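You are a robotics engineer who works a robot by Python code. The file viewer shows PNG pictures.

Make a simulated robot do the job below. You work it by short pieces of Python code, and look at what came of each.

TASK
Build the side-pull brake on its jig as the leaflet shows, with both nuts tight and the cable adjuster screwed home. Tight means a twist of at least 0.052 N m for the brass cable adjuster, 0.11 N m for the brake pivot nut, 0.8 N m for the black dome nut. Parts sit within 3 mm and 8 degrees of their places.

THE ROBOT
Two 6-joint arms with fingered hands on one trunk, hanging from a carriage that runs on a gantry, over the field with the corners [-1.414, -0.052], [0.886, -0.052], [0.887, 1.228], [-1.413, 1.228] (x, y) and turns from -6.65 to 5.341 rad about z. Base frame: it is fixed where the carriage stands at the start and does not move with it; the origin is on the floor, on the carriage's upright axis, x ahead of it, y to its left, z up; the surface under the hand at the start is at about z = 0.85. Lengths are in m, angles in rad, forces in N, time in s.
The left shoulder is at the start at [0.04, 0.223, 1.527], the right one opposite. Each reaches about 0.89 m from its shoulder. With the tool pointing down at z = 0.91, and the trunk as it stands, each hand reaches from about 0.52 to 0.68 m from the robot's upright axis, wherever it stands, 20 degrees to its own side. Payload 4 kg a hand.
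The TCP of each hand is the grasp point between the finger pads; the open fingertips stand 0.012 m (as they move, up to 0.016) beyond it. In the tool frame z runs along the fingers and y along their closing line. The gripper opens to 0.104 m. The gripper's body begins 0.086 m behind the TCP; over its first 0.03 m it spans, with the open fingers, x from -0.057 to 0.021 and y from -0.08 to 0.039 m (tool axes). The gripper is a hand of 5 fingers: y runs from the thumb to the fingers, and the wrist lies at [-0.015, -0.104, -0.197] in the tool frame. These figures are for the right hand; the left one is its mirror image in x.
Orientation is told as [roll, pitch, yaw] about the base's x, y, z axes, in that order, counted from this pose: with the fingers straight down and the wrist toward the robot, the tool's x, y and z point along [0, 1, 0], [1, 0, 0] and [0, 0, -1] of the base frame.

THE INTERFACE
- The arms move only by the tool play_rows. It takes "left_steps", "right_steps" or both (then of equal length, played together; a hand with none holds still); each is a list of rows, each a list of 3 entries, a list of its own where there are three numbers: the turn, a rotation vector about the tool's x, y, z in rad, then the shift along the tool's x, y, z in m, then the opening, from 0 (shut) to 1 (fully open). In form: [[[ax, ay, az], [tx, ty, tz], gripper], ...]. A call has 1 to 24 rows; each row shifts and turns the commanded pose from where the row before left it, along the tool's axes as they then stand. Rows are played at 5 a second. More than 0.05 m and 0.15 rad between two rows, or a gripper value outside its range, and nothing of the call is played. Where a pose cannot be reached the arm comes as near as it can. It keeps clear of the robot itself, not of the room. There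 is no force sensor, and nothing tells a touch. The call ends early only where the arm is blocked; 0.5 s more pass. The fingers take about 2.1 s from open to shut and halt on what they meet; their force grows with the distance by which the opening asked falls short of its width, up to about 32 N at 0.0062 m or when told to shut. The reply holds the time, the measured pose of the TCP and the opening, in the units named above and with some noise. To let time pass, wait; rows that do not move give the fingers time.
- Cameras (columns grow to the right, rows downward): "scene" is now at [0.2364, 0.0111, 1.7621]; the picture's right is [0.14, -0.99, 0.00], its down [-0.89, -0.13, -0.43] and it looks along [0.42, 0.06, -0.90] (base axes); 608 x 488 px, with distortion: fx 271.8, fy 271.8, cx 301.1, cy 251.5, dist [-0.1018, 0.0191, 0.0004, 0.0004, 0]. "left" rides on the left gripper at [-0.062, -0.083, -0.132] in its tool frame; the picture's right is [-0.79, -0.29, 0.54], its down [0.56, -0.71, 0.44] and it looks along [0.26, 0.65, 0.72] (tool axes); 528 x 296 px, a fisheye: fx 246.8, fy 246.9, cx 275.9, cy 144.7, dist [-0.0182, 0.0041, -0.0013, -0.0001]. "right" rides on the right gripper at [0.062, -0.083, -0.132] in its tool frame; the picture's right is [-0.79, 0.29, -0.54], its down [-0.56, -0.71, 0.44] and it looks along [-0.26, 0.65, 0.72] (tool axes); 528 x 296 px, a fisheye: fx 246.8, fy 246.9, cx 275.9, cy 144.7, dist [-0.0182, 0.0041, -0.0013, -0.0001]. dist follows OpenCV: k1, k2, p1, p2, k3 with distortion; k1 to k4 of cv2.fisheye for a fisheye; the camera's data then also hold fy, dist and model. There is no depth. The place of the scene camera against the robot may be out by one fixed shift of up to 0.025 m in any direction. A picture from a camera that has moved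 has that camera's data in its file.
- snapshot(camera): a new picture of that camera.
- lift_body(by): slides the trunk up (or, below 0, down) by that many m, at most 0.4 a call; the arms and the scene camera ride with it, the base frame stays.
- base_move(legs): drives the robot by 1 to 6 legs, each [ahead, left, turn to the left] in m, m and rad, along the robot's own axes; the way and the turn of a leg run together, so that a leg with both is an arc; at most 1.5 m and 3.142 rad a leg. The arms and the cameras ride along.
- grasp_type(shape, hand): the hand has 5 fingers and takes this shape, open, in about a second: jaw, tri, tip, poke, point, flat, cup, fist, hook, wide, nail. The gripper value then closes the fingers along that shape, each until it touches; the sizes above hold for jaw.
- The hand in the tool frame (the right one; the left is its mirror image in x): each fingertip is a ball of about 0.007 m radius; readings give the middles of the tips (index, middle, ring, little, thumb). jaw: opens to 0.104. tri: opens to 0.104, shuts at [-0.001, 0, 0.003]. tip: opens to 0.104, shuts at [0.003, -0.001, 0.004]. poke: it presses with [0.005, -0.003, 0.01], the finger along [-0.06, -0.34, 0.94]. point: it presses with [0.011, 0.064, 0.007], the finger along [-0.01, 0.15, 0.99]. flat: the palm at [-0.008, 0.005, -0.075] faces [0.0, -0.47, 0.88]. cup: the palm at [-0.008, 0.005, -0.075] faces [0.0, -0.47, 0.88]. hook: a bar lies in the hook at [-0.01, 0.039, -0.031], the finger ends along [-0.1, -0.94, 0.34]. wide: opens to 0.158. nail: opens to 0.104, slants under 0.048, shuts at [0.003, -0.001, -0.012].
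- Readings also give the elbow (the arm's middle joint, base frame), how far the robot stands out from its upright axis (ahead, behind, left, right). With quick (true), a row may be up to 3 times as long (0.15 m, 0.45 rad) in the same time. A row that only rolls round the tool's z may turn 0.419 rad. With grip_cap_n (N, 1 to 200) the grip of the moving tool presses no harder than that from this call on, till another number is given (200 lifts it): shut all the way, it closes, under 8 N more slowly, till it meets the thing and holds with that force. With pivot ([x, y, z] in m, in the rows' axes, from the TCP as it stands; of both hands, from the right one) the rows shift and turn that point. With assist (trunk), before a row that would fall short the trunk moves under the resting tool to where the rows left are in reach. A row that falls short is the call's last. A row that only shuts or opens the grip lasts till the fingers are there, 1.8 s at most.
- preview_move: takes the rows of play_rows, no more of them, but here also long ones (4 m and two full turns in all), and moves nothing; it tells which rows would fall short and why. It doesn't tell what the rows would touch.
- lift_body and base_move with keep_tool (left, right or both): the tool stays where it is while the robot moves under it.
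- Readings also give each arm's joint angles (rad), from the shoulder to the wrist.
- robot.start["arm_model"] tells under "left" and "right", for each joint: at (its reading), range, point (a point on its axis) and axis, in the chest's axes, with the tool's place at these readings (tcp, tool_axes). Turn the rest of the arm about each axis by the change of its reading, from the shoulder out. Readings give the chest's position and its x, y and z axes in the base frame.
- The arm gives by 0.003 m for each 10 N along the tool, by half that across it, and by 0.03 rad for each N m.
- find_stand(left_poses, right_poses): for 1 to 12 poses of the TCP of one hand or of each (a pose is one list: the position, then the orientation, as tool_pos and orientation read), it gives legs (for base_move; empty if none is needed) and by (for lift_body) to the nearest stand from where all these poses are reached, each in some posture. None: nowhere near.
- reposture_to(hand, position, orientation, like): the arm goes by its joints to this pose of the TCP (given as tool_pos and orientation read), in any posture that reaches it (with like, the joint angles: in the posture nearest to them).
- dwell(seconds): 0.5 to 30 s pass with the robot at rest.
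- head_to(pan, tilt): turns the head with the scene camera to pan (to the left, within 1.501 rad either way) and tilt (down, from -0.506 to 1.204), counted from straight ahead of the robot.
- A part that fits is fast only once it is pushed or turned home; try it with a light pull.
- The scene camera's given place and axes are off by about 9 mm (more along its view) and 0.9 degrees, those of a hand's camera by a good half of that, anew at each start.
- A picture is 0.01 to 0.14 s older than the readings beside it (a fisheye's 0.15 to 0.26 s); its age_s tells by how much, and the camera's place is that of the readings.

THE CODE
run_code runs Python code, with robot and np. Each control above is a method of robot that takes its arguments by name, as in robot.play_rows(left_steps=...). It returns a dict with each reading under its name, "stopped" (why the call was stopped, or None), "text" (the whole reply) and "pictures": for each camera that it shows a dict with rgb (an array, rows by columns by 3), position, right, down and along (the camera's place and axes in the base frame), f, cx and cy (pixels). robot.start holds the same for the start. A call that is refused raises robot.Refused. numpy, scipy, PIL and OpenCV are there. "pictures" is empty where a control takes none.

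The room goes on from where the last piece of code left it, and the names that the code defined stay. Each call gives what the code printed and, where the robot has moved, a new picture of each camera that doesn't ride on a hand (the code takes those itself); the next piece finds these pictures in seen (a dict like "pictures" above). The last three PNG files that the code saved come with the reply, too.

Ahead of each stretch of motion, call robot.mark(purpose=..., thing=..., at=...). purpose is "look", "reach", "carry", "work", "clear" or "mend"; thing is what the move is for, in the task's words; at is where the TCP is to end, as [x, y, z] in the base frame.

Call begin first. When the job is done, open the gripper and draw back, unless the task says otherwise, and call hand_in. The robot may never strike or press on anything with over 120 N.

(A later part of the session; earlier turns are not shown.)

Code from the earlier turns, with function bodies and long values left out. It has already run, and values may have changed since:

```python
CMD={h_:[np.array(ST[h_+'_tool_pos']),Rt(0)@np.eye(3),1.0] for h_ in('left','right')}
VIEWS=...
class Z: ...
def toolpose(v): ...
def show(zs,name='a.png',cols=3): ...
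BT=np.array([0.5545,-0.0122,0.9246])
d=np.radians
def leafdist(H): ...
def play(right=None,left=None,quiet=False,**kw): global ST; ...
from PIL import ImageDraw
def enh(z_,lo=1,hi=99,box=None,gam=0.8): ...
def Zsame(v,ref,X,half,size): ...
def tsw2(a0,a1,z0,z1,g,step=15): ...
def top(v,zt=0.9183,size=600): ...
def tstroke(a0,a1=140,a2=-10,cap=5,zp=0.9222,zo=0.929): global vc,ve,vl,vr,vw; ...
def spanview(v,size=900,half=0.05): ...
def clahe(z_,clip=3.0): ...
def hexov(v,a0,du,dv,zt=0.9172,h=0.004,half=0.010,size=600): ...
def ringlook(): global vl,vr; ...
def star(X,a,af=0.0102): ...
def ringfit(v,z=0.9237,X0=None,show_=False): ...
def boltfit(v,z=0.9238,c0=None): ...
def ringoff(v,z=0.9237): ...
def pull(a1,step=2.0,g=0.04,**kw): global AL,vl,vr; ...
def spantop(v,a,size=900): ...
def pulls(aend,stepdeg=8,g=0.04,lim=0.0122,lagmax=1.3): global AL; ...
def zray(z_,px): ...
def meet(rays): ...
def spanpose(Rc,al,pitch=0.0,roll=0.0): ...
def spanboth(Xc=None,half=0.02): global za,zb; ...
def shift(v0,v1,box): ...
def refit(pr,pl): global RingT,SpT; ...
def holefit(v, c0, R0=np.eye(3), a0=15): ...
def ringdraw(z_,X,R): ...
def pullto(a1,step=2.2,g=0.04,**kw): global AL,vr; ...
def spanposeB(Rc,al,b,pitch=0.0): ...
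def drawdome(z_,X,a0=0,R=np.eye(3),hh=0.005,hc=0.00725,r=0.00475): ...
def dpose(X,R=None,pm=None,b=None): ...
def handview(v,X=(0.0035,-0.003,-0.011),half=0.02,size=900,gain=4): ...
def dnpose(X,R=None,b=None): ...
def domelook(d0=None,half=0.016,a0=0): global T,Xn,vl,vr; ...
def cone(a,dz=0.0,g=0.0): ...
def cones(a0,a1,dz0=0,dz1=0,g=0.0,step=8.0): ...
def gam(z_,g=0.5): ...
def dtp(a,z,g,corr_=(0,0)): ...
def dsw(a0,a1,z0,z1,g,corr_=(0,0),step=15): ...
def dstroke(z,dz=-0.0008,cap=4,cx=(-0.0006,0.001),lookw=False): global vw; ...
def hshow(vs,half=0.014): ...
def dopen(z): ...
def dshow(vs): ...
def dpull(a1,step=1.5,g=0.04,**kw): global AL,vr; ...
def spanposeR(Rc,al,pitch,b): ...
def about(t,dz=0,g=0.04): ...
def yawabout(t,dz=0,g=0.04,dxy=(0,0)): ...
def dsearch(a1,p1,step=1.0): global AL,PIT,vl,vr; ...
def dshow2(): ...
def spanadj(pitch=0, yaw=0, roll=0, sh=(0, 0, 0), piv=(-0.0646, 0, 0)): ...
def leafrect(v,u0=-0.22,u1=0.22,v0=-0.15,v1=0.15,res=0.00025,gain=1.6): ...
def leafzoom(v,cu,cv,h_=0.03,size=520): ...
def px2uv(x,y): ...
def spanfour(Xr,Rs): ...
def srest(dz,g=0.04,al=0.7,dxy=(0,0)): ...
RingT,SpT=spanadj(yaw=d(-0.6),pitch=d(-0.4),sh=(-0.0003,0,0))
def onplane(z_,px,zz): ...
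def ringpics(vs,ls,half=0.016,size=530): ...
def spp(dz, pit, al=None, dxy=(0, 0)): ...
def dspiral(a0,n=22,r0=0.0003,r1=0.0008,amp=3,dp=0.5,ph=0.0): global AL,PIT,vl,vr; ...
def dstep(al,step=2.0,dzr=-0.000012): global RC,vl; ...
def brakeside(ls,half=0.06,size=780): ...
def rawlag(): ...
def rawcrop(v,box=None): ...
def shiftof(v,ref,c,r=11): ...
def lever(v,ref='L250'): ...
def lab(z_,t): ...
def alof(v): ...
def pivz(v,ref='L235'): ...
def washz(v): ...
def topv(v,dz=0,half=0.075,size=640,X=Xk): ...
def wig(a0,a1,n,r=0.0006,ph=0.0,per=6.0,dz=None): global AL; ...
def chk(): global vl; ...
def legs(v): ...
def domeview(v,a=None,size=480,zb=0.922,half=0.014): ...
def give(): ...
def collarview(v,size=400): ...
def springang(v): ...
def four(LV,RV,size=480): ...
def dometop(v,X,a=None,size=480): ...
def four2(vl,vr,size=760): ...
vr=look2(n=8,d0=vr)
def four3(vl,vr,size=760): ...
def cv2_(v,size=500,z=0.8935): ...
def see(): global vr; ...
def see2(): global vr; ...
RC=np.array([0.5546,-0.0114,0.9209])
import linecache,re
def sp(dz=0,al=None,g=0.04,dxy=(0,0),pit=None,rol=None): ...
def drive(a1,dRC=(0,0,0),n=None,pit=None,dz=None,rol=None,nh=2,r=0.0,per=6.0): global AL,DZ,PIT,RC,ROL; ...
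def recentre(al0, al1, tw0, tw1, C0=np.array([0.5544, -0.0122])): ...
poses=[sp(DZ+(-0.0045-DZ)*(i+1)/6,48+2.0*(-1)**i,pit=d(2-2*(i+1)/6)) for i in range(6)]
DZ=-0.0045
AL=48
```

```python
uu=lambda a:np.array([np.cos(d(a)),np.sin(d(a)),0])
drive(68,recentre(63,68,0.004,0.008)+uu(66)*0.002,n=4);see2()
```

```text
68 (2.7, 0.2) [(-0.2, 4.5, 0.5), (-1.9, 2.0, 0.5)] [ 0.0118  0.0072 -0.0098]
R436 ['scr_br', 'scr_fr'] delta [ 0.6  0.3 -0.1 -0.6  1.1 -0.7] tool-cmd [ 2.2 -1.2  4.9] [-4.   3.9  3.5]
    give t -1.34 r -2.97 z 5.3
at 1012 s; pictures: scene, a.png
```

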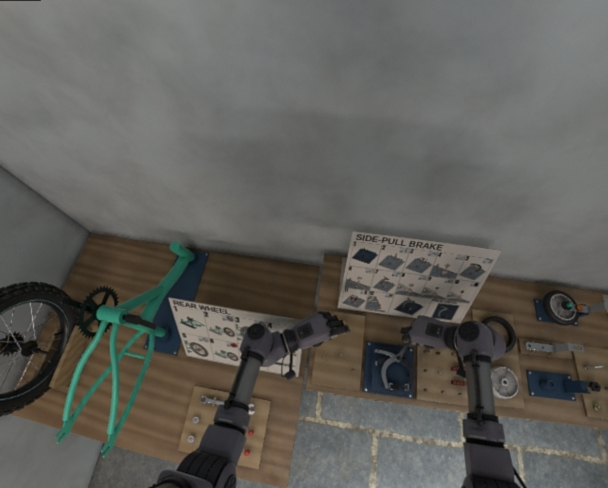

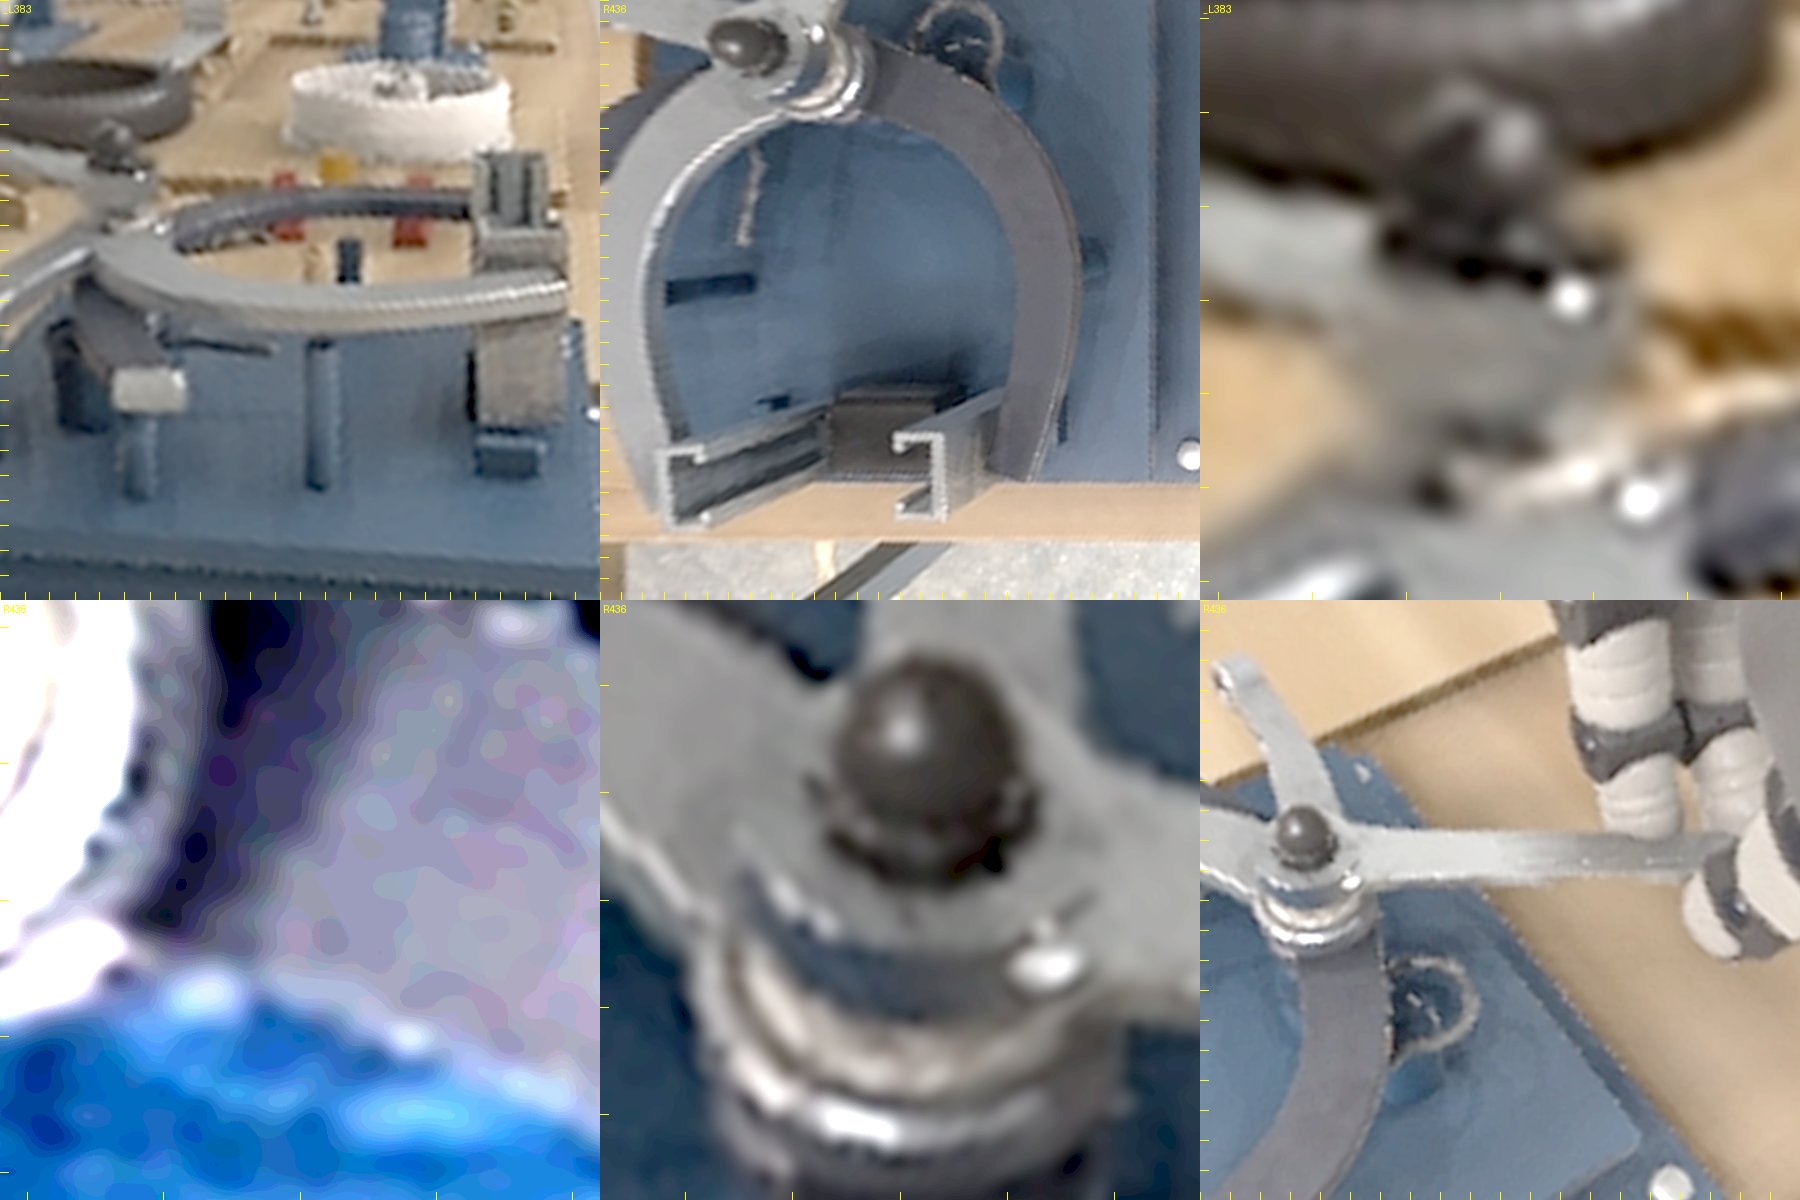

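```python
print(RC)
def rcfor(al,tw,rad,C0=np.array([0.5545,-0.0122])):
    t=np.array([-np.sin(d(al)),np.cos(d(al))]);u=np.array([np.cos(d(al)),np.sin(d(al))])
    return np.r_[C0+t*tw+u*(rad+tw**2/0.132),RC[2]]
t_=np.array([-np.sin(d(AL)),np.cos(d(AL))]);print('now tw,rad',(RC[:2]-[0.5545,-0.0122])@t_,(RC[:2]-[0.5545,-0.0122])@uu(AL)[:2])
drive(58,rcfor(58,0.004,0.003)-RC,n=5,dz=-0.006,pit=0.5);see2()
```

```text
[ 0.5481 -0.0064  0.9209]
now tw,rad 0.008119370829097534 0.0030008868272881693
58 (1.9, 0.4) [(0.6, 3.6, 0.63), (0.2, 1.7, 0.63)] [ 0.0115  0.0072 -0.0103]
R437 ['scr_br', 'scr_fr'] delta [ 0.4 -0.1  0.2  0.3  0.8 -0.3] tool-cmd [ 3.8 -1.1  5.3] [-10.1   1.4   4. ]
    give t -0.08 r -2.28 z 5.4
at 1014 s; pictures: scene, a.png
```

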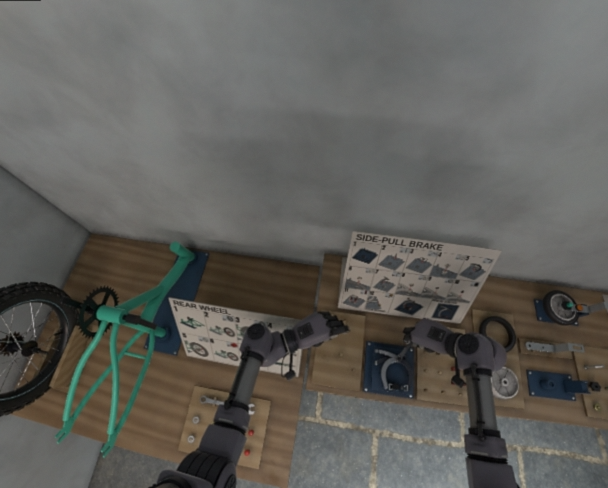

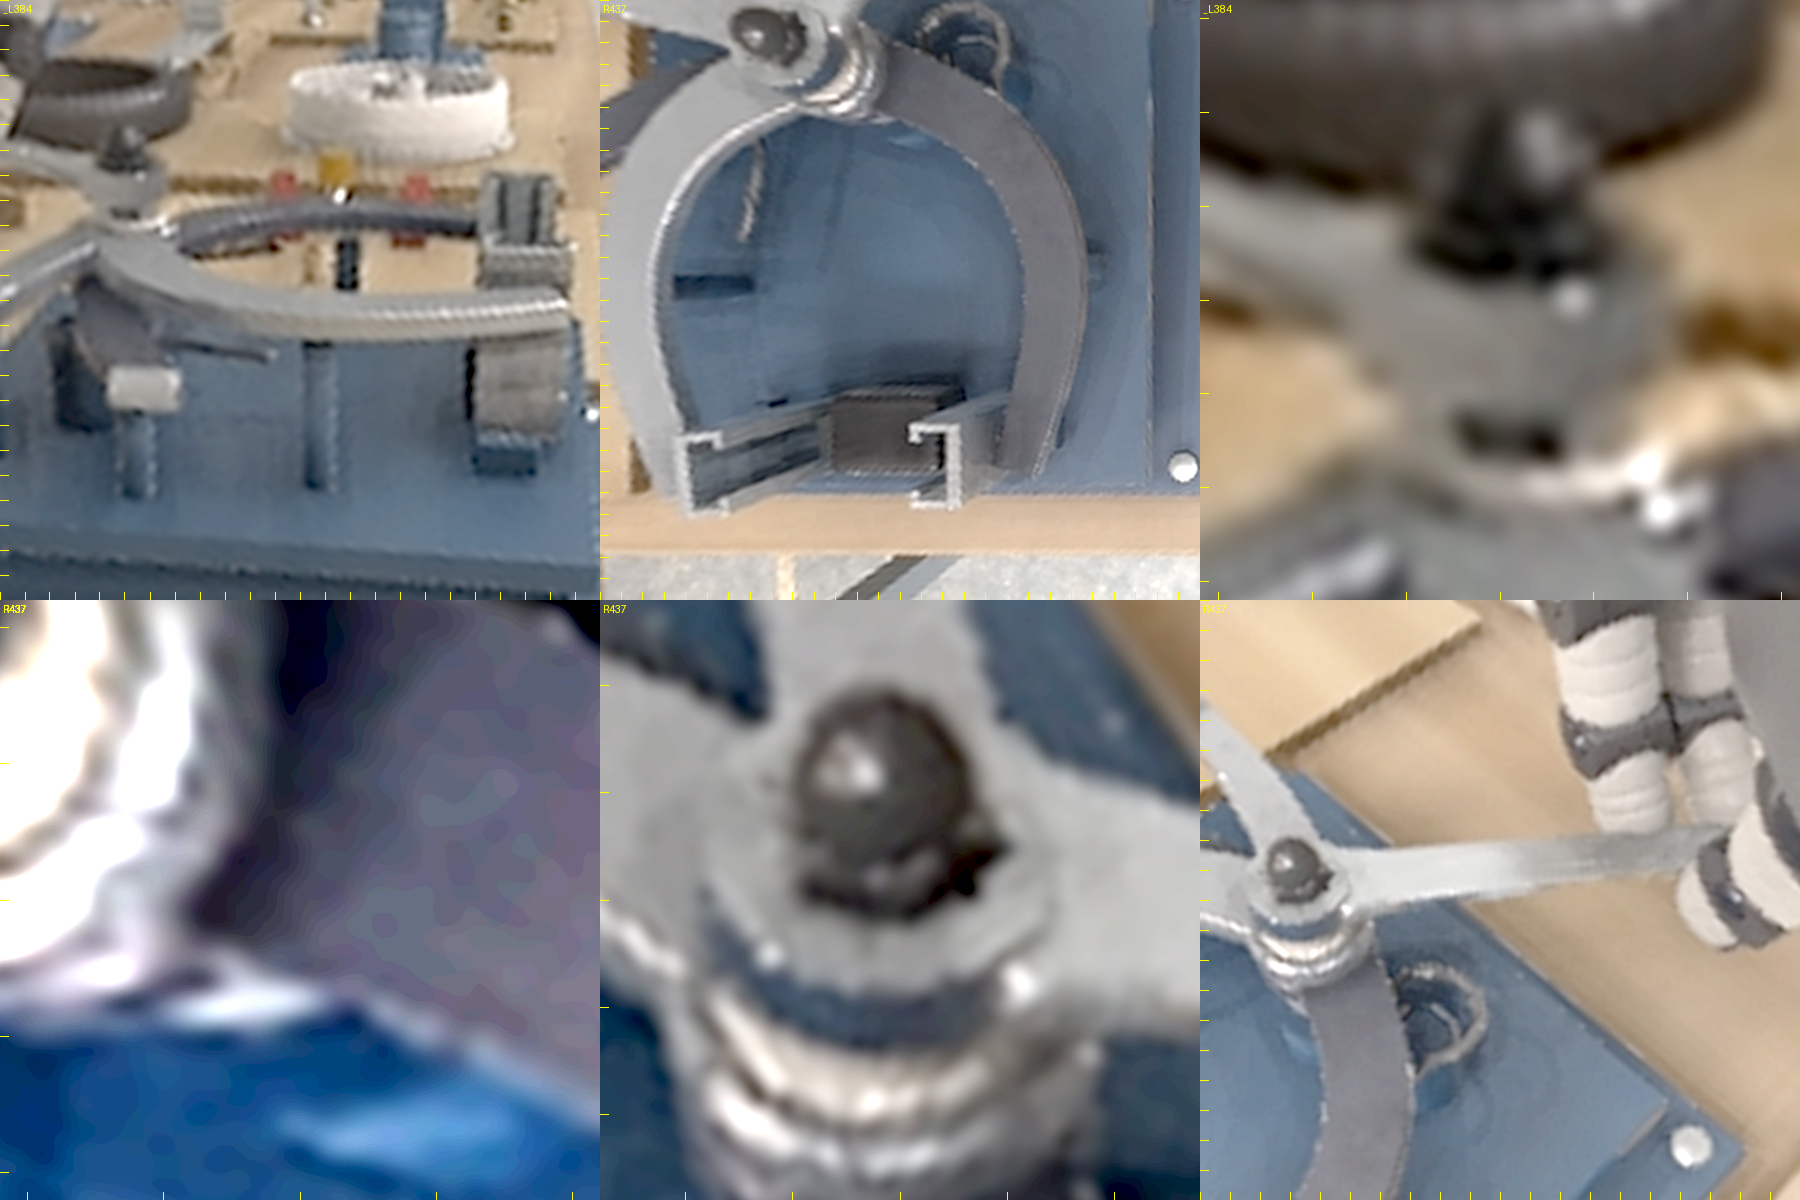

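```python
def campos(v):
    cam,p=VIEWS[v];return np.array(p['position'])
c0=campos('R437');print(c0,campos('R434'))
near=sorted([(np.linalg.norm(campos(v)-c0),v) for v in VIEWS if re.fullmatch(r'R\d+',v) and int(v[1:])<400])[:14]
print([(round(a,3),b) for a,b in near])
XLP=np.array([BT[0]-0.021,BT[1],0.897])
def loopview(v,size=400):
    z_=enh(Z(v,XLP,0.018,'top',size),0.5,99,gam=0.8);z_.d=ImageDraw.Draw(z_.im);z_.circ(XLP,0.0065,(255,0,0));return z_
show([loopview(v) for v in sorted([b for a,b in near],key=lambda s:int(s[1:]))+['R431','R432','R433','R434','R436','R437']],cols=5)
```

```text
[0.464  0.0297 1.054 ] [0.4728 0.0418 1.0555]
[(np.float64(0.005), 'R318'), (np.float64(0.005), 'R319'), (np.float64(0.007), 'R313'), (np.float64(0.007), 'R316'), (np.float64(0.007), 'R317'), (np.float64(0.008), 'R315'), (np.float64(0.01), 'R200'), (np.float64(0.01), 'R188'), (np.float64(0.01), 'R320'), (np.float64(0.011), 'R189'), (np.float64(0.011), 'R378'), (np.float64(0.013), 'R312'), (np.float64(0.013), 'R376'), (np.float64(0.013), 'R156')]
at 1014 s; pictures: a.png
```

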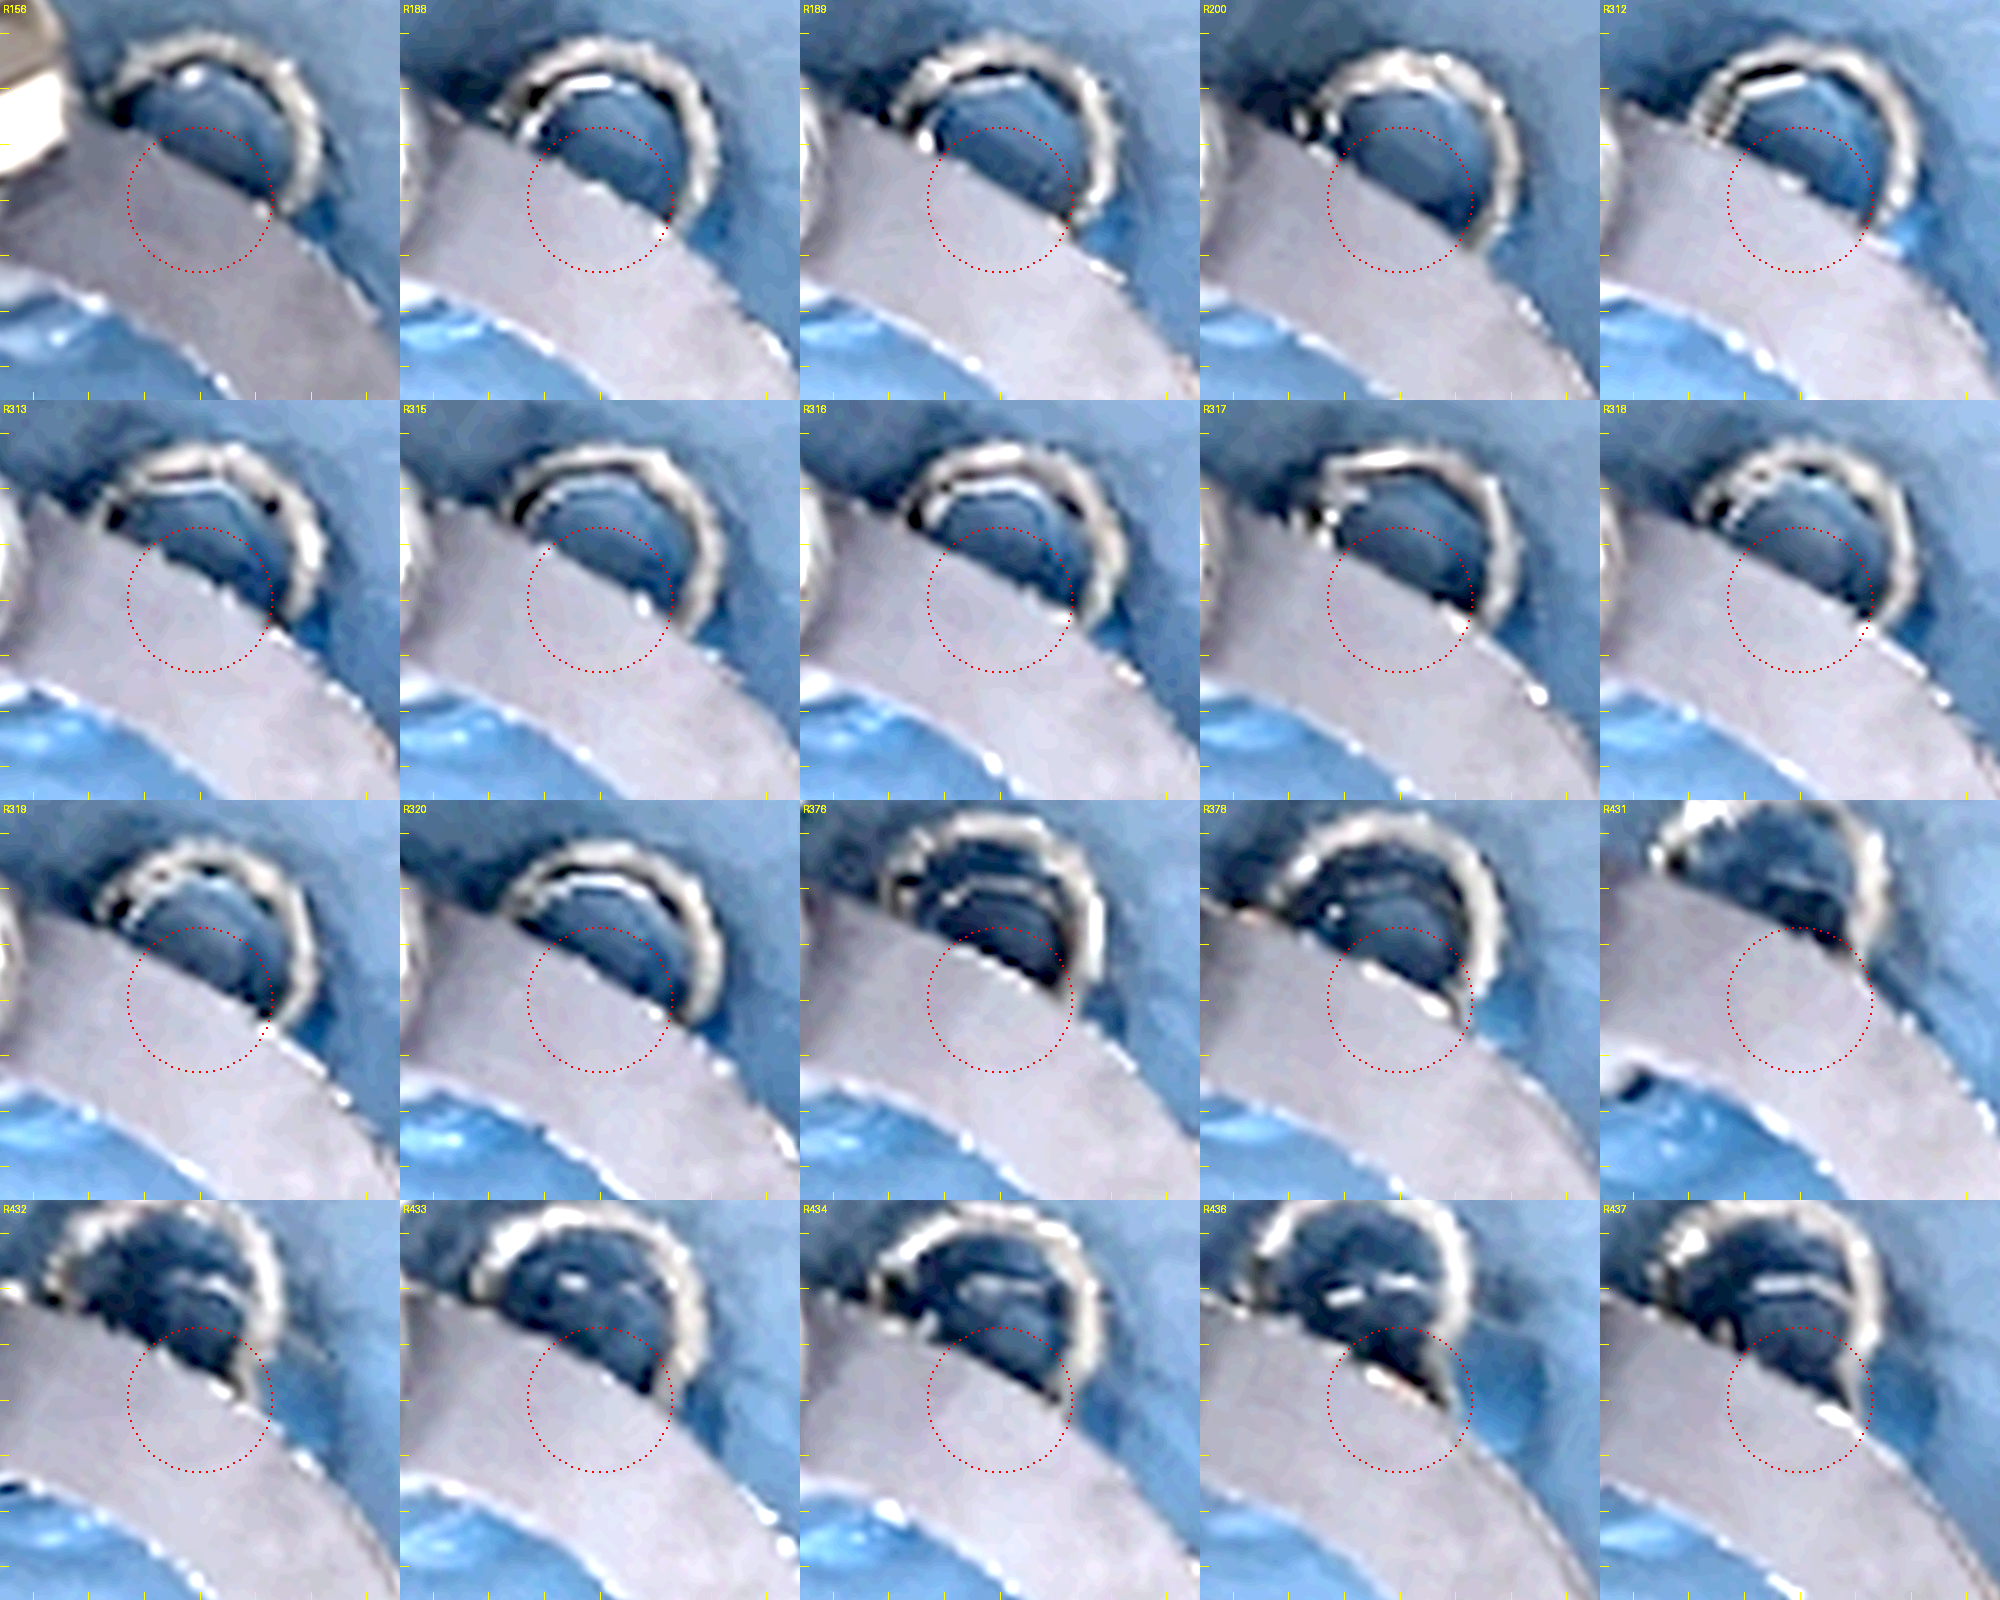

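```python
drive(62,rcfor(62,0.007,0.0046)-RC,n=3,nh=0)
drive(71.5,rcfor(71.5,0.009,0.0050)-RC,n=5);see2()
```

```text
71.5 (3.6, 0.4) [(2.6, 4.4, 0.62), (0.5, 0.4, 0.61)] [ 0.0127  0.0067 -0.0107]
R438 ['scr_br', 'scr_fr'] delta [ 0.1  0.1  0.1 -0.   0.3 -1.1] tool-cmd [ 0.9 -1.6  5.8] [-11.2  -3.4  -0.2]
    give t -3.05 r -3.32 z 6.4
at 1017 s; pictures: scene, a.png
```

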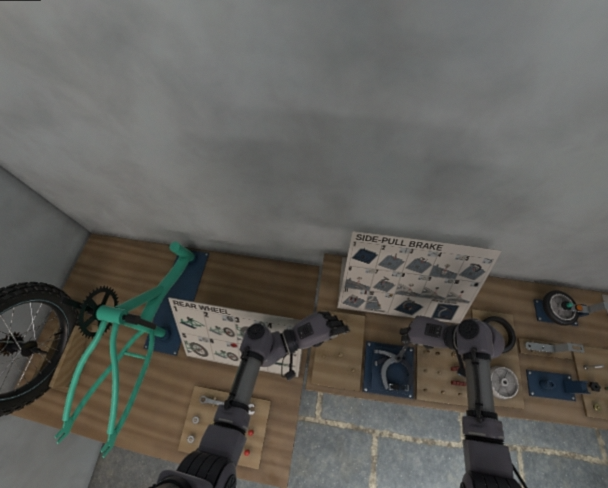

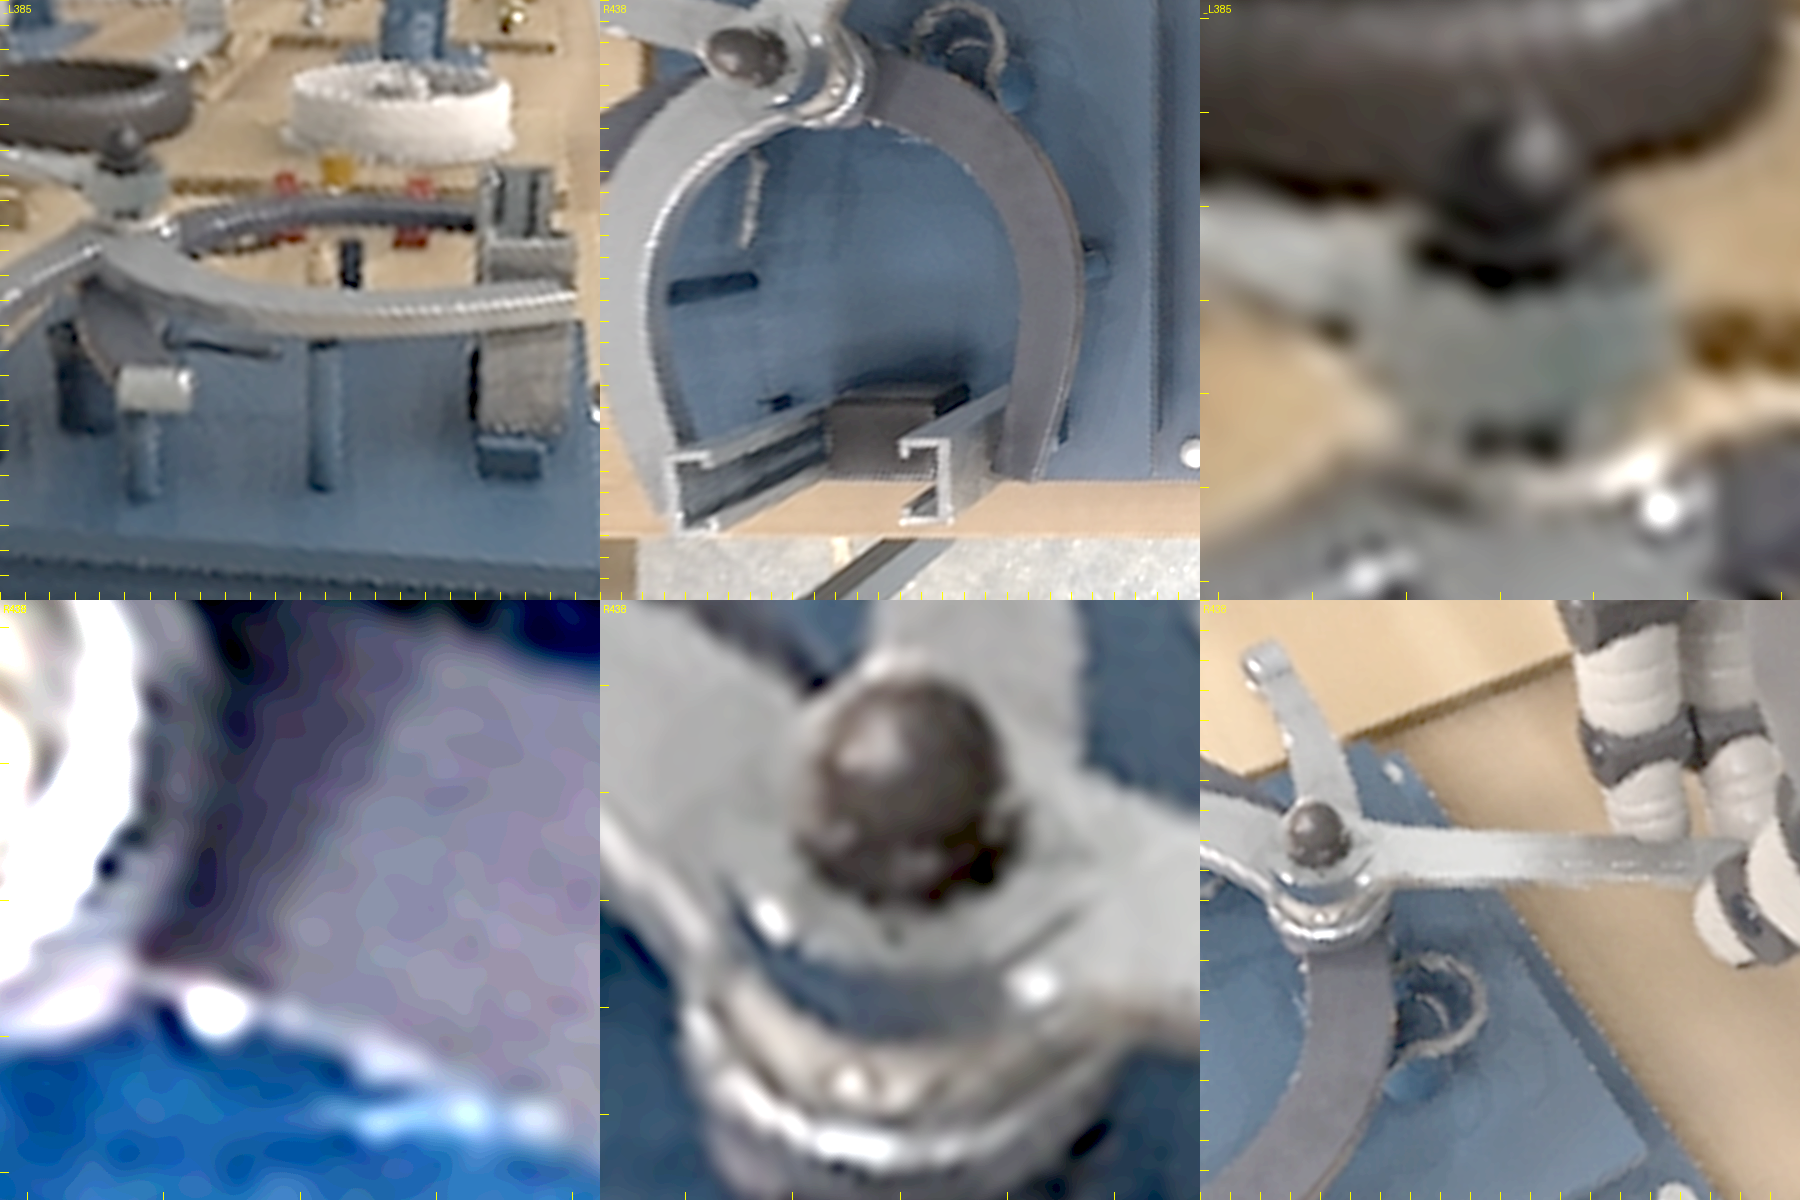

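```python
drive(60,rcfor(60,0.002,0.0015)-RC,n=5,nh=0,pit=1.5)
drive(60,(0,0,0),n=8,r=0.0008,per=4.0,pit=2.5,dz=-0.0065);see2()
```

```text
60 (2.3, 0.2) [(2.8, 3.8, 0.71), (-0.1, 1.8, 0.65)] [ 0.0105  0.0089 -0.0089]
R439 ['scr_br', 'scr_fr'] delta [ 0.3 -0.2  0.2  0.6  0.6 -0.6] tool-cmd [3.2 0.5 4.2] [-2.   2.   1.8]
    give t -1.60 r -1.19 z 4.5
at 1020 s; pictures: scene, a.png
```

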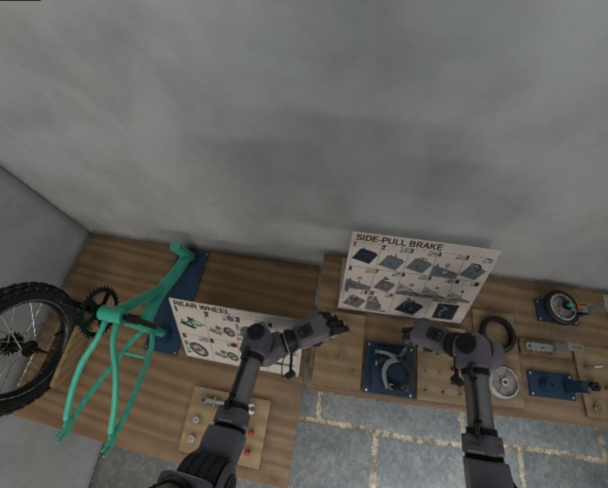

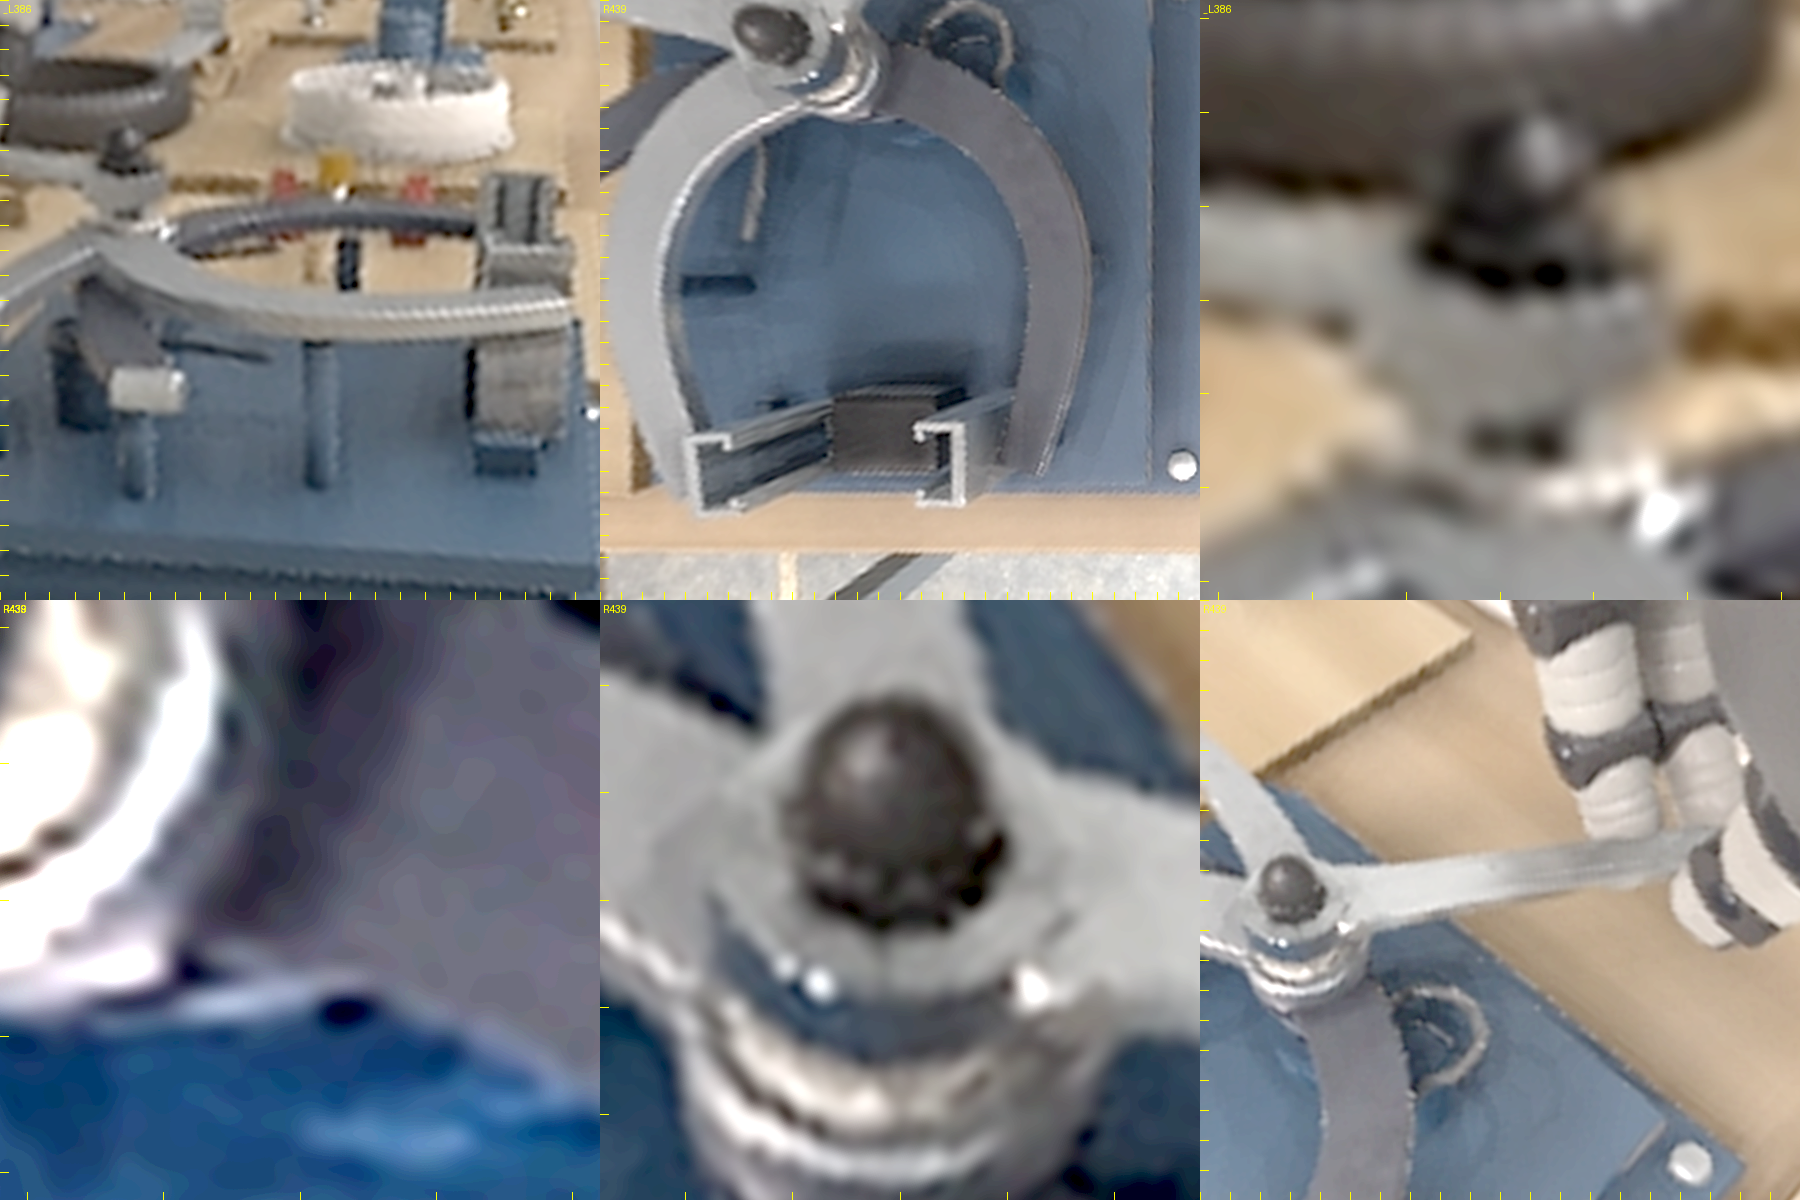

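```python
def handle():
    pp,RR=toolpose(vr);return pp+RR@(RingT+SpT@[-0.066,0,0])
drive(68,rcfor(68,0.012,0.002)-RC,n=5,nh=0,pit=1.0,dz=-0.0065,rol=-3)
drive(75,rcfor(75,0.012,0.003)-RC,n=5);see2();H_=handle();print(H_,np.degrees(np.arctan2(-0.013-H_[1],0.556-H_[0])))
```

```text
75 (3.8, 1.1) [(1.2, 3.9, 0.64), (-0.4, 2.2, 0.56)] [ 0.012   0.0067 -0.0106]
R440 ['scr_br', 'scr_fr'] delta [ 0.4  0.3  0.2 -0.2  0.9 -1.6] tool-cmd [ 1.1 -0.9  5.3] [-2.4  1.3 -3. ]
    give t -3.16 r -2.66 z 6.1
[ 0.5247 -0.0704  0.9209] 61.42175809885029
at 1023 s; pictures: scene, a.png
```

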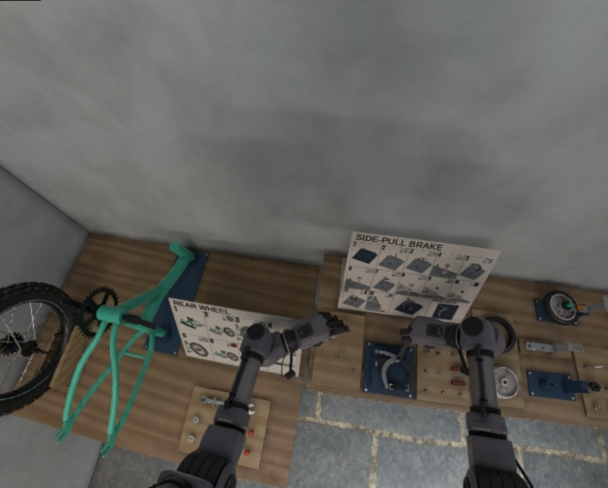

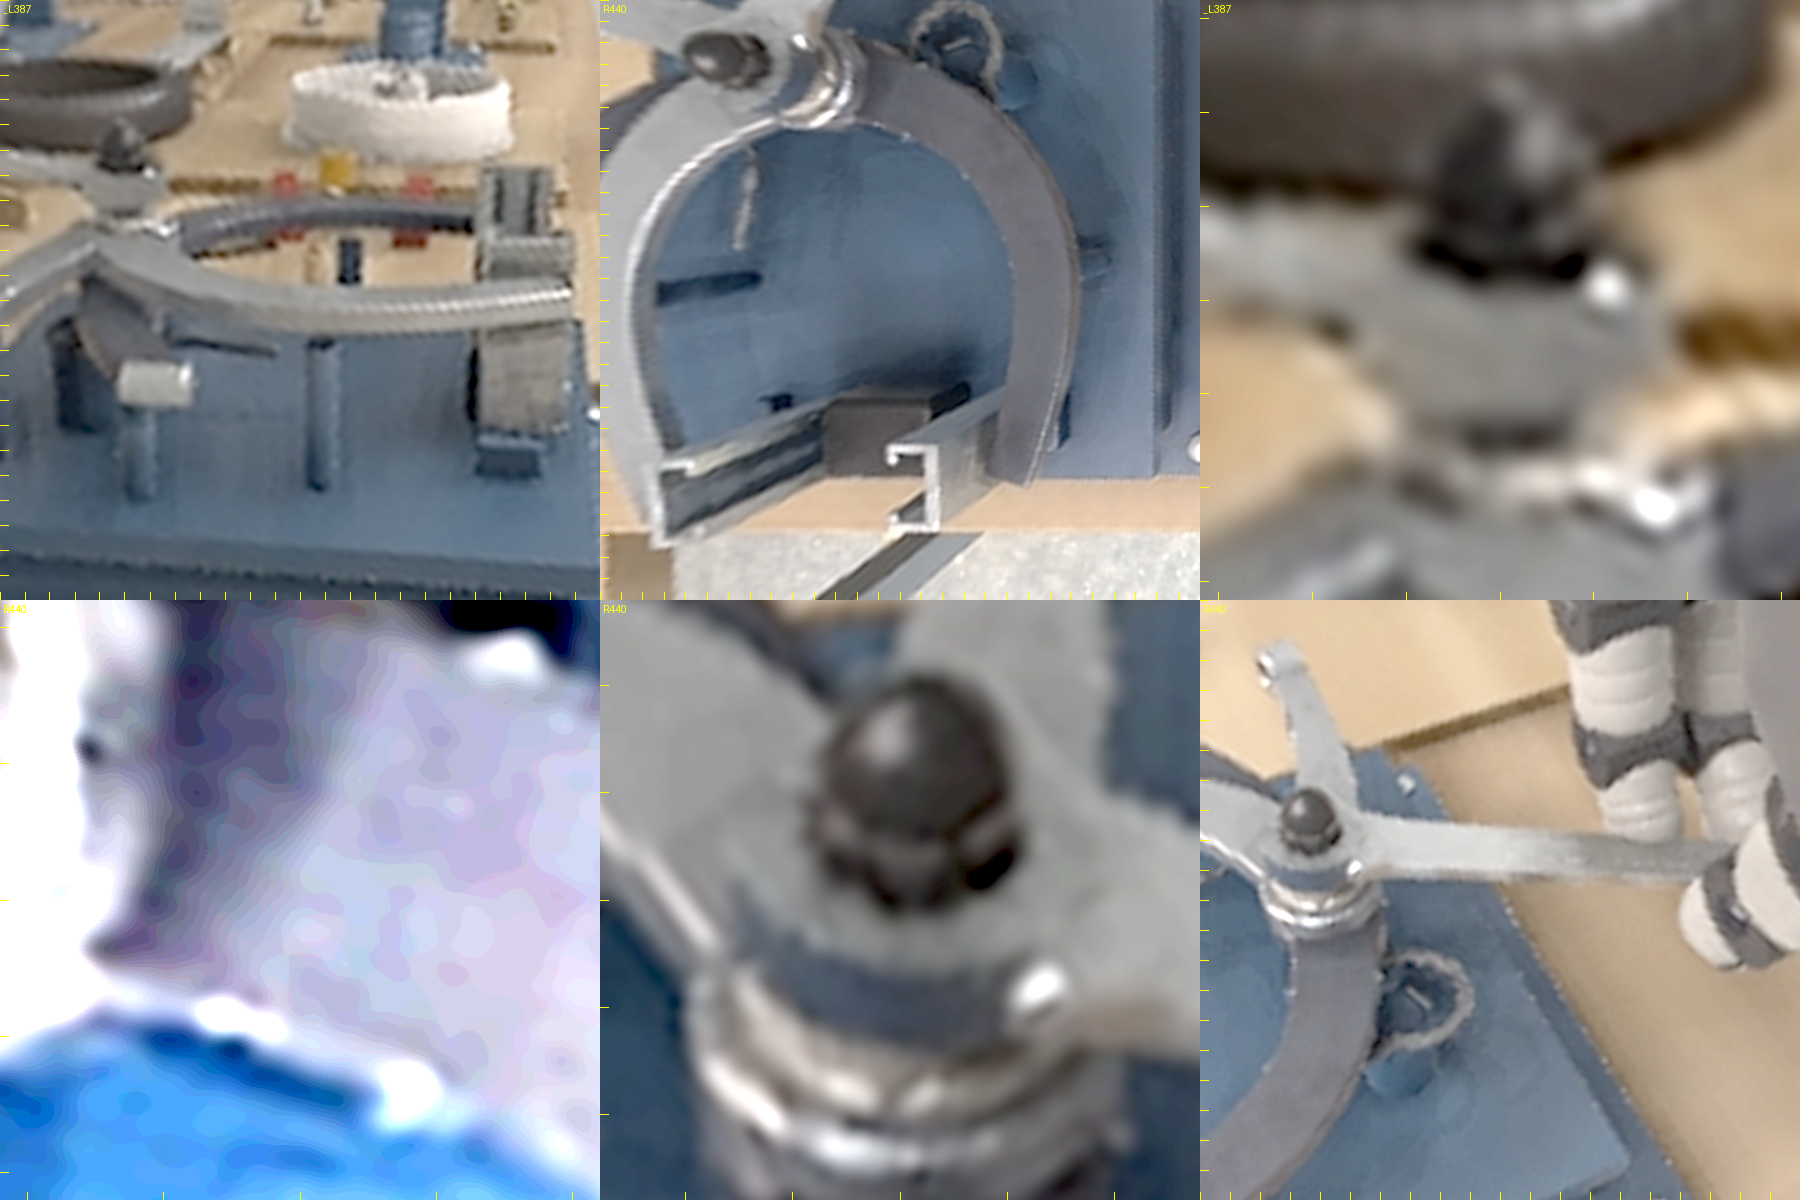

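```python
print(VIEWS[vr][1].keys())
try:print(leafdist(CMD['right'][0],CMD['right'][1]))
except Exception as e:print(e)
for v in VIEWS:
    if re.fullmatch(r'R\d+',v) and int(v[1:])>=225:
        p=VIEWS[v][1];pp,RR=toolpose(v);Rs=p['cmd'][1]@SpT;a=np.degrees(np.arctan2(Rs[1,0],Rs[0,0]))
        if 50<a<100 and np.linalg.norm(pp[:2]-BT[:2])>0.05:
            e=(pp-p['cmd'][0])*1000;t=np.array([-np.sin(d(a)),np.cos(d(a))]);u=np.array([np.cos(d(a)),np.sin(d(a))])
            print(v,'al %.0f z %.4f t %.1f r %.1f z %.1f'%(a,pp[2],e[:2]@t,e[:2]@u,e[2]))
```

```text
dict_keys(['position', 'right', 'down', 'along', 'f', 'cx', 'cy', 'fy', 'dist', 'model', 'age_s', 'rgb', 'g', 'tips', 'cmd', 'meas'])
leafdist() takes 1 positional argument but 2 were given
R305 al 85 z 0.9475 t -3.5 r 1.5 z 2.7
R306 al 88 z 0.9372 t -3.6 r 1.0 z 2.7
R307 al 88 z 0.9364 t -3.5 r 2.3 z 1.8
R308 al 88 z 0.9347 t -3.0 r 1.5 z 1.1
R309 al 88 z 0.9339 t -3.0 r 1.3 z 1.8
R310 al 94 z 0.9334 t -3.4 r 1.4 z 1.3
R311 al 85 z 0.9327 t -3.5 r 1.8 z 0.6
R312 al 66 z 0.9347 t -3.6 r 3.4 z 2.5
R313 al 58 z 0.9348 t -3.6 r 3.8 z 2.4
R314 al 52 z 0.9347 t -2.5 r 4.1 z 2.3
R315 al 58 z 0.9345 t -2.5 r 3.8 z 2.2
R316 al 58 z 0.9338 t -3.4 r 3.2 z 1.5
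R317 al 58 z 0.9335 t -2.6 r 3.4 z 2.5
R318 al 58 z 0.9323 t -2.9 r 3.8 z 2.0
R319 al 58 z 0.9323 t -2.9 r 3.8 z 2.0
R320 al 52 z 0.9330 t -3.1 r 4.0 z 2.7
R377 al 68 z 0.9241 t -3.5 r 3.1 z 2.8
R378 al 62 z 0.9250 t -4.0 r 2.6 z 3.6
R379 al 62 z 0.9206 t -3.6 r 1.4 z 3.2
R432 al 62 z 0.9237 t -2.5 r 1.3 z 3.8
R435 al 63 z 0.9274 t -1.8 r 1.2 z 4.6
R436 al 68 z 0.9276 t -2.5 r -0.3 z 4.9
R437 al 58 z 0.9267 t -3.8 r 1.1 z 5.3
R438 al 72 z 0.9270 t -1.4 r -1.2 z 5.8
R439 al 60 z 0.9251 t -2.5 r 2.0 z 4.2
R440 al 75 z 0.9259 t -1.2 r -0.6 z 5.3
at 1023 s; pictures: none, as the robot has not moved
```

```python
drive(56,rcfor(56,0.0,0.0)-RC,n=7,pit=1.0,dz=-0.0065,rol=0);see2()
ks=sorted([k for k in linecache.cache if k.startswith('code')],key=lambda s:int(re.sub(r'\D','',s) or 0))
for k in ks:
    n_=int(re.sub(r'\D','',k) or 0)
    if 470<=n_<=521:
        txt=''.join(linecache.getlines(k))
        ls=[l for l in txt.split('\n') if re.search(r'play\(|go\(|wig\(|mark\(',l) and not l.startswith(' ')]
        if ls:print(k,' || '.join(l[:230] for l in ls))
```

```text
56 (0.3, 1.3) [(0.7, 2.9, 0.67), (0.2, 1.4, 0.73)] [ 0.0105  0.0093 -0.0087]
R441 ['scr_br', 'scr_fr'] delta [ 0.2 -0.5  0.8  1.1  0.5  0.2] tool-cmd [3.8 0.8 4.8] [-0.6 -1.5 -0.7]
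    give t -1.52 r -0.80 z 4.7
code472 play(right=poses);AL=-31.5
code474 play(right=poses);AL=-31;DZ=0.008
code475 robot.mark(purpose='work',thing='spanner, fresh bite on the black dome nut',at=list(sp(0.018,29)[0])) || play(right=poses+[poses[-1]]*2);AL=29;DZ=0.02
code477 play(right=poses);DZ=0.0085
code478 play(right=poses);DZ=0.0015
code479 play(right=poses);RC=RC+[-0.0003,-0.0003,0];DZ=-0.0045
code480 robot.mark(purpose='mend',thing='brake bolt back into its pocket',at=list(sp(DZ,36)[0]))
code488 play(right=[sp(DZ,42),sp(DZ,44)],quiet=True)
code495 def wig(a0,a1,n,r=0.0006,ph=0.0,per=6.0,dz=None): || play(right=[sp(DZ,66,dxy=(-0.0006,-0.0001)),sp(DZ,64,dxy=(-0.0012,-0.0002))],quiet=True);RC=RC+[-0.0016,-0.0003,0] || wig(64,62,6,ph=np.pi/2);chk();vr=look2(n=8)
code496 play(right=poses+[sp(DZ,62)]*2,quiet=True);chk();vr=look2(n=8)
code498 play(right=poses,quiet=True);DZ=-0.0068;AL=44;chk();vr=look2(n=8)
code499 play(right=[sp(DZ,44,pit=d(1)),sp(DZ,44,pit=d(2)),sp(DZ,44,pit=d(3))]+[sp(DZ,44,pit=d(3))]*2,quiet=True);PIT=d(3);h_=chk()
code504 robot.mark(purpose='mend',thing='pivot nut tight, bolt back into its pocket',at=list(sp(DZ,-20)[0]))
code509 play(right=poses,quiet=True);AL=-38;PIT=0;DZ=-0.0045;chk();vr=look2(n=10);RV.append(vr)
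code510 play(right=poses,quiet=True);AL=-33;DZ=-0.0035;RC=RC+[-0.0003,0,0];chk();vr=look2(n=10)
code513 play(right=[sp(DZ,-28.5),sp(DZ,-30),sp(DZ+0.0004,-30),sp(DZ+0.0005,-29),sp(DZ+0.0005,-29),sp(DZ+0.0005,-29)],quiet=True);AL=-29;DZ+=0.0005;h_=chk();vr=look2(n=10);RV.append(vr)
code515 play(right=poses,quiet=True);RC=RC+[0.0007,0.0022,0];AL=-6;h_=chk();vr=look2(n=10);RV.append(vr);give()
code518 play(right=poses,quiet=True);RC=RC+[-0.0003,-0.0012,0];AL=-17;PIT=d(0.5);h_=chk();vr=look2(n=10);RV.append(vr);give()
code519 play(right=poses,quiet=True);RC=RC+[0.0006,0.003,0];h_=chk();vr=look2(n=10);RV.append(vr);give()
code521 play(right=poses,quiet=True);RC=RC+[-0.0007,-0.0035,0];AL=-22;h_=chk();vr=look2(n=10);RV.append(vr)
at 1025 s; pictures: scene, a.png
```

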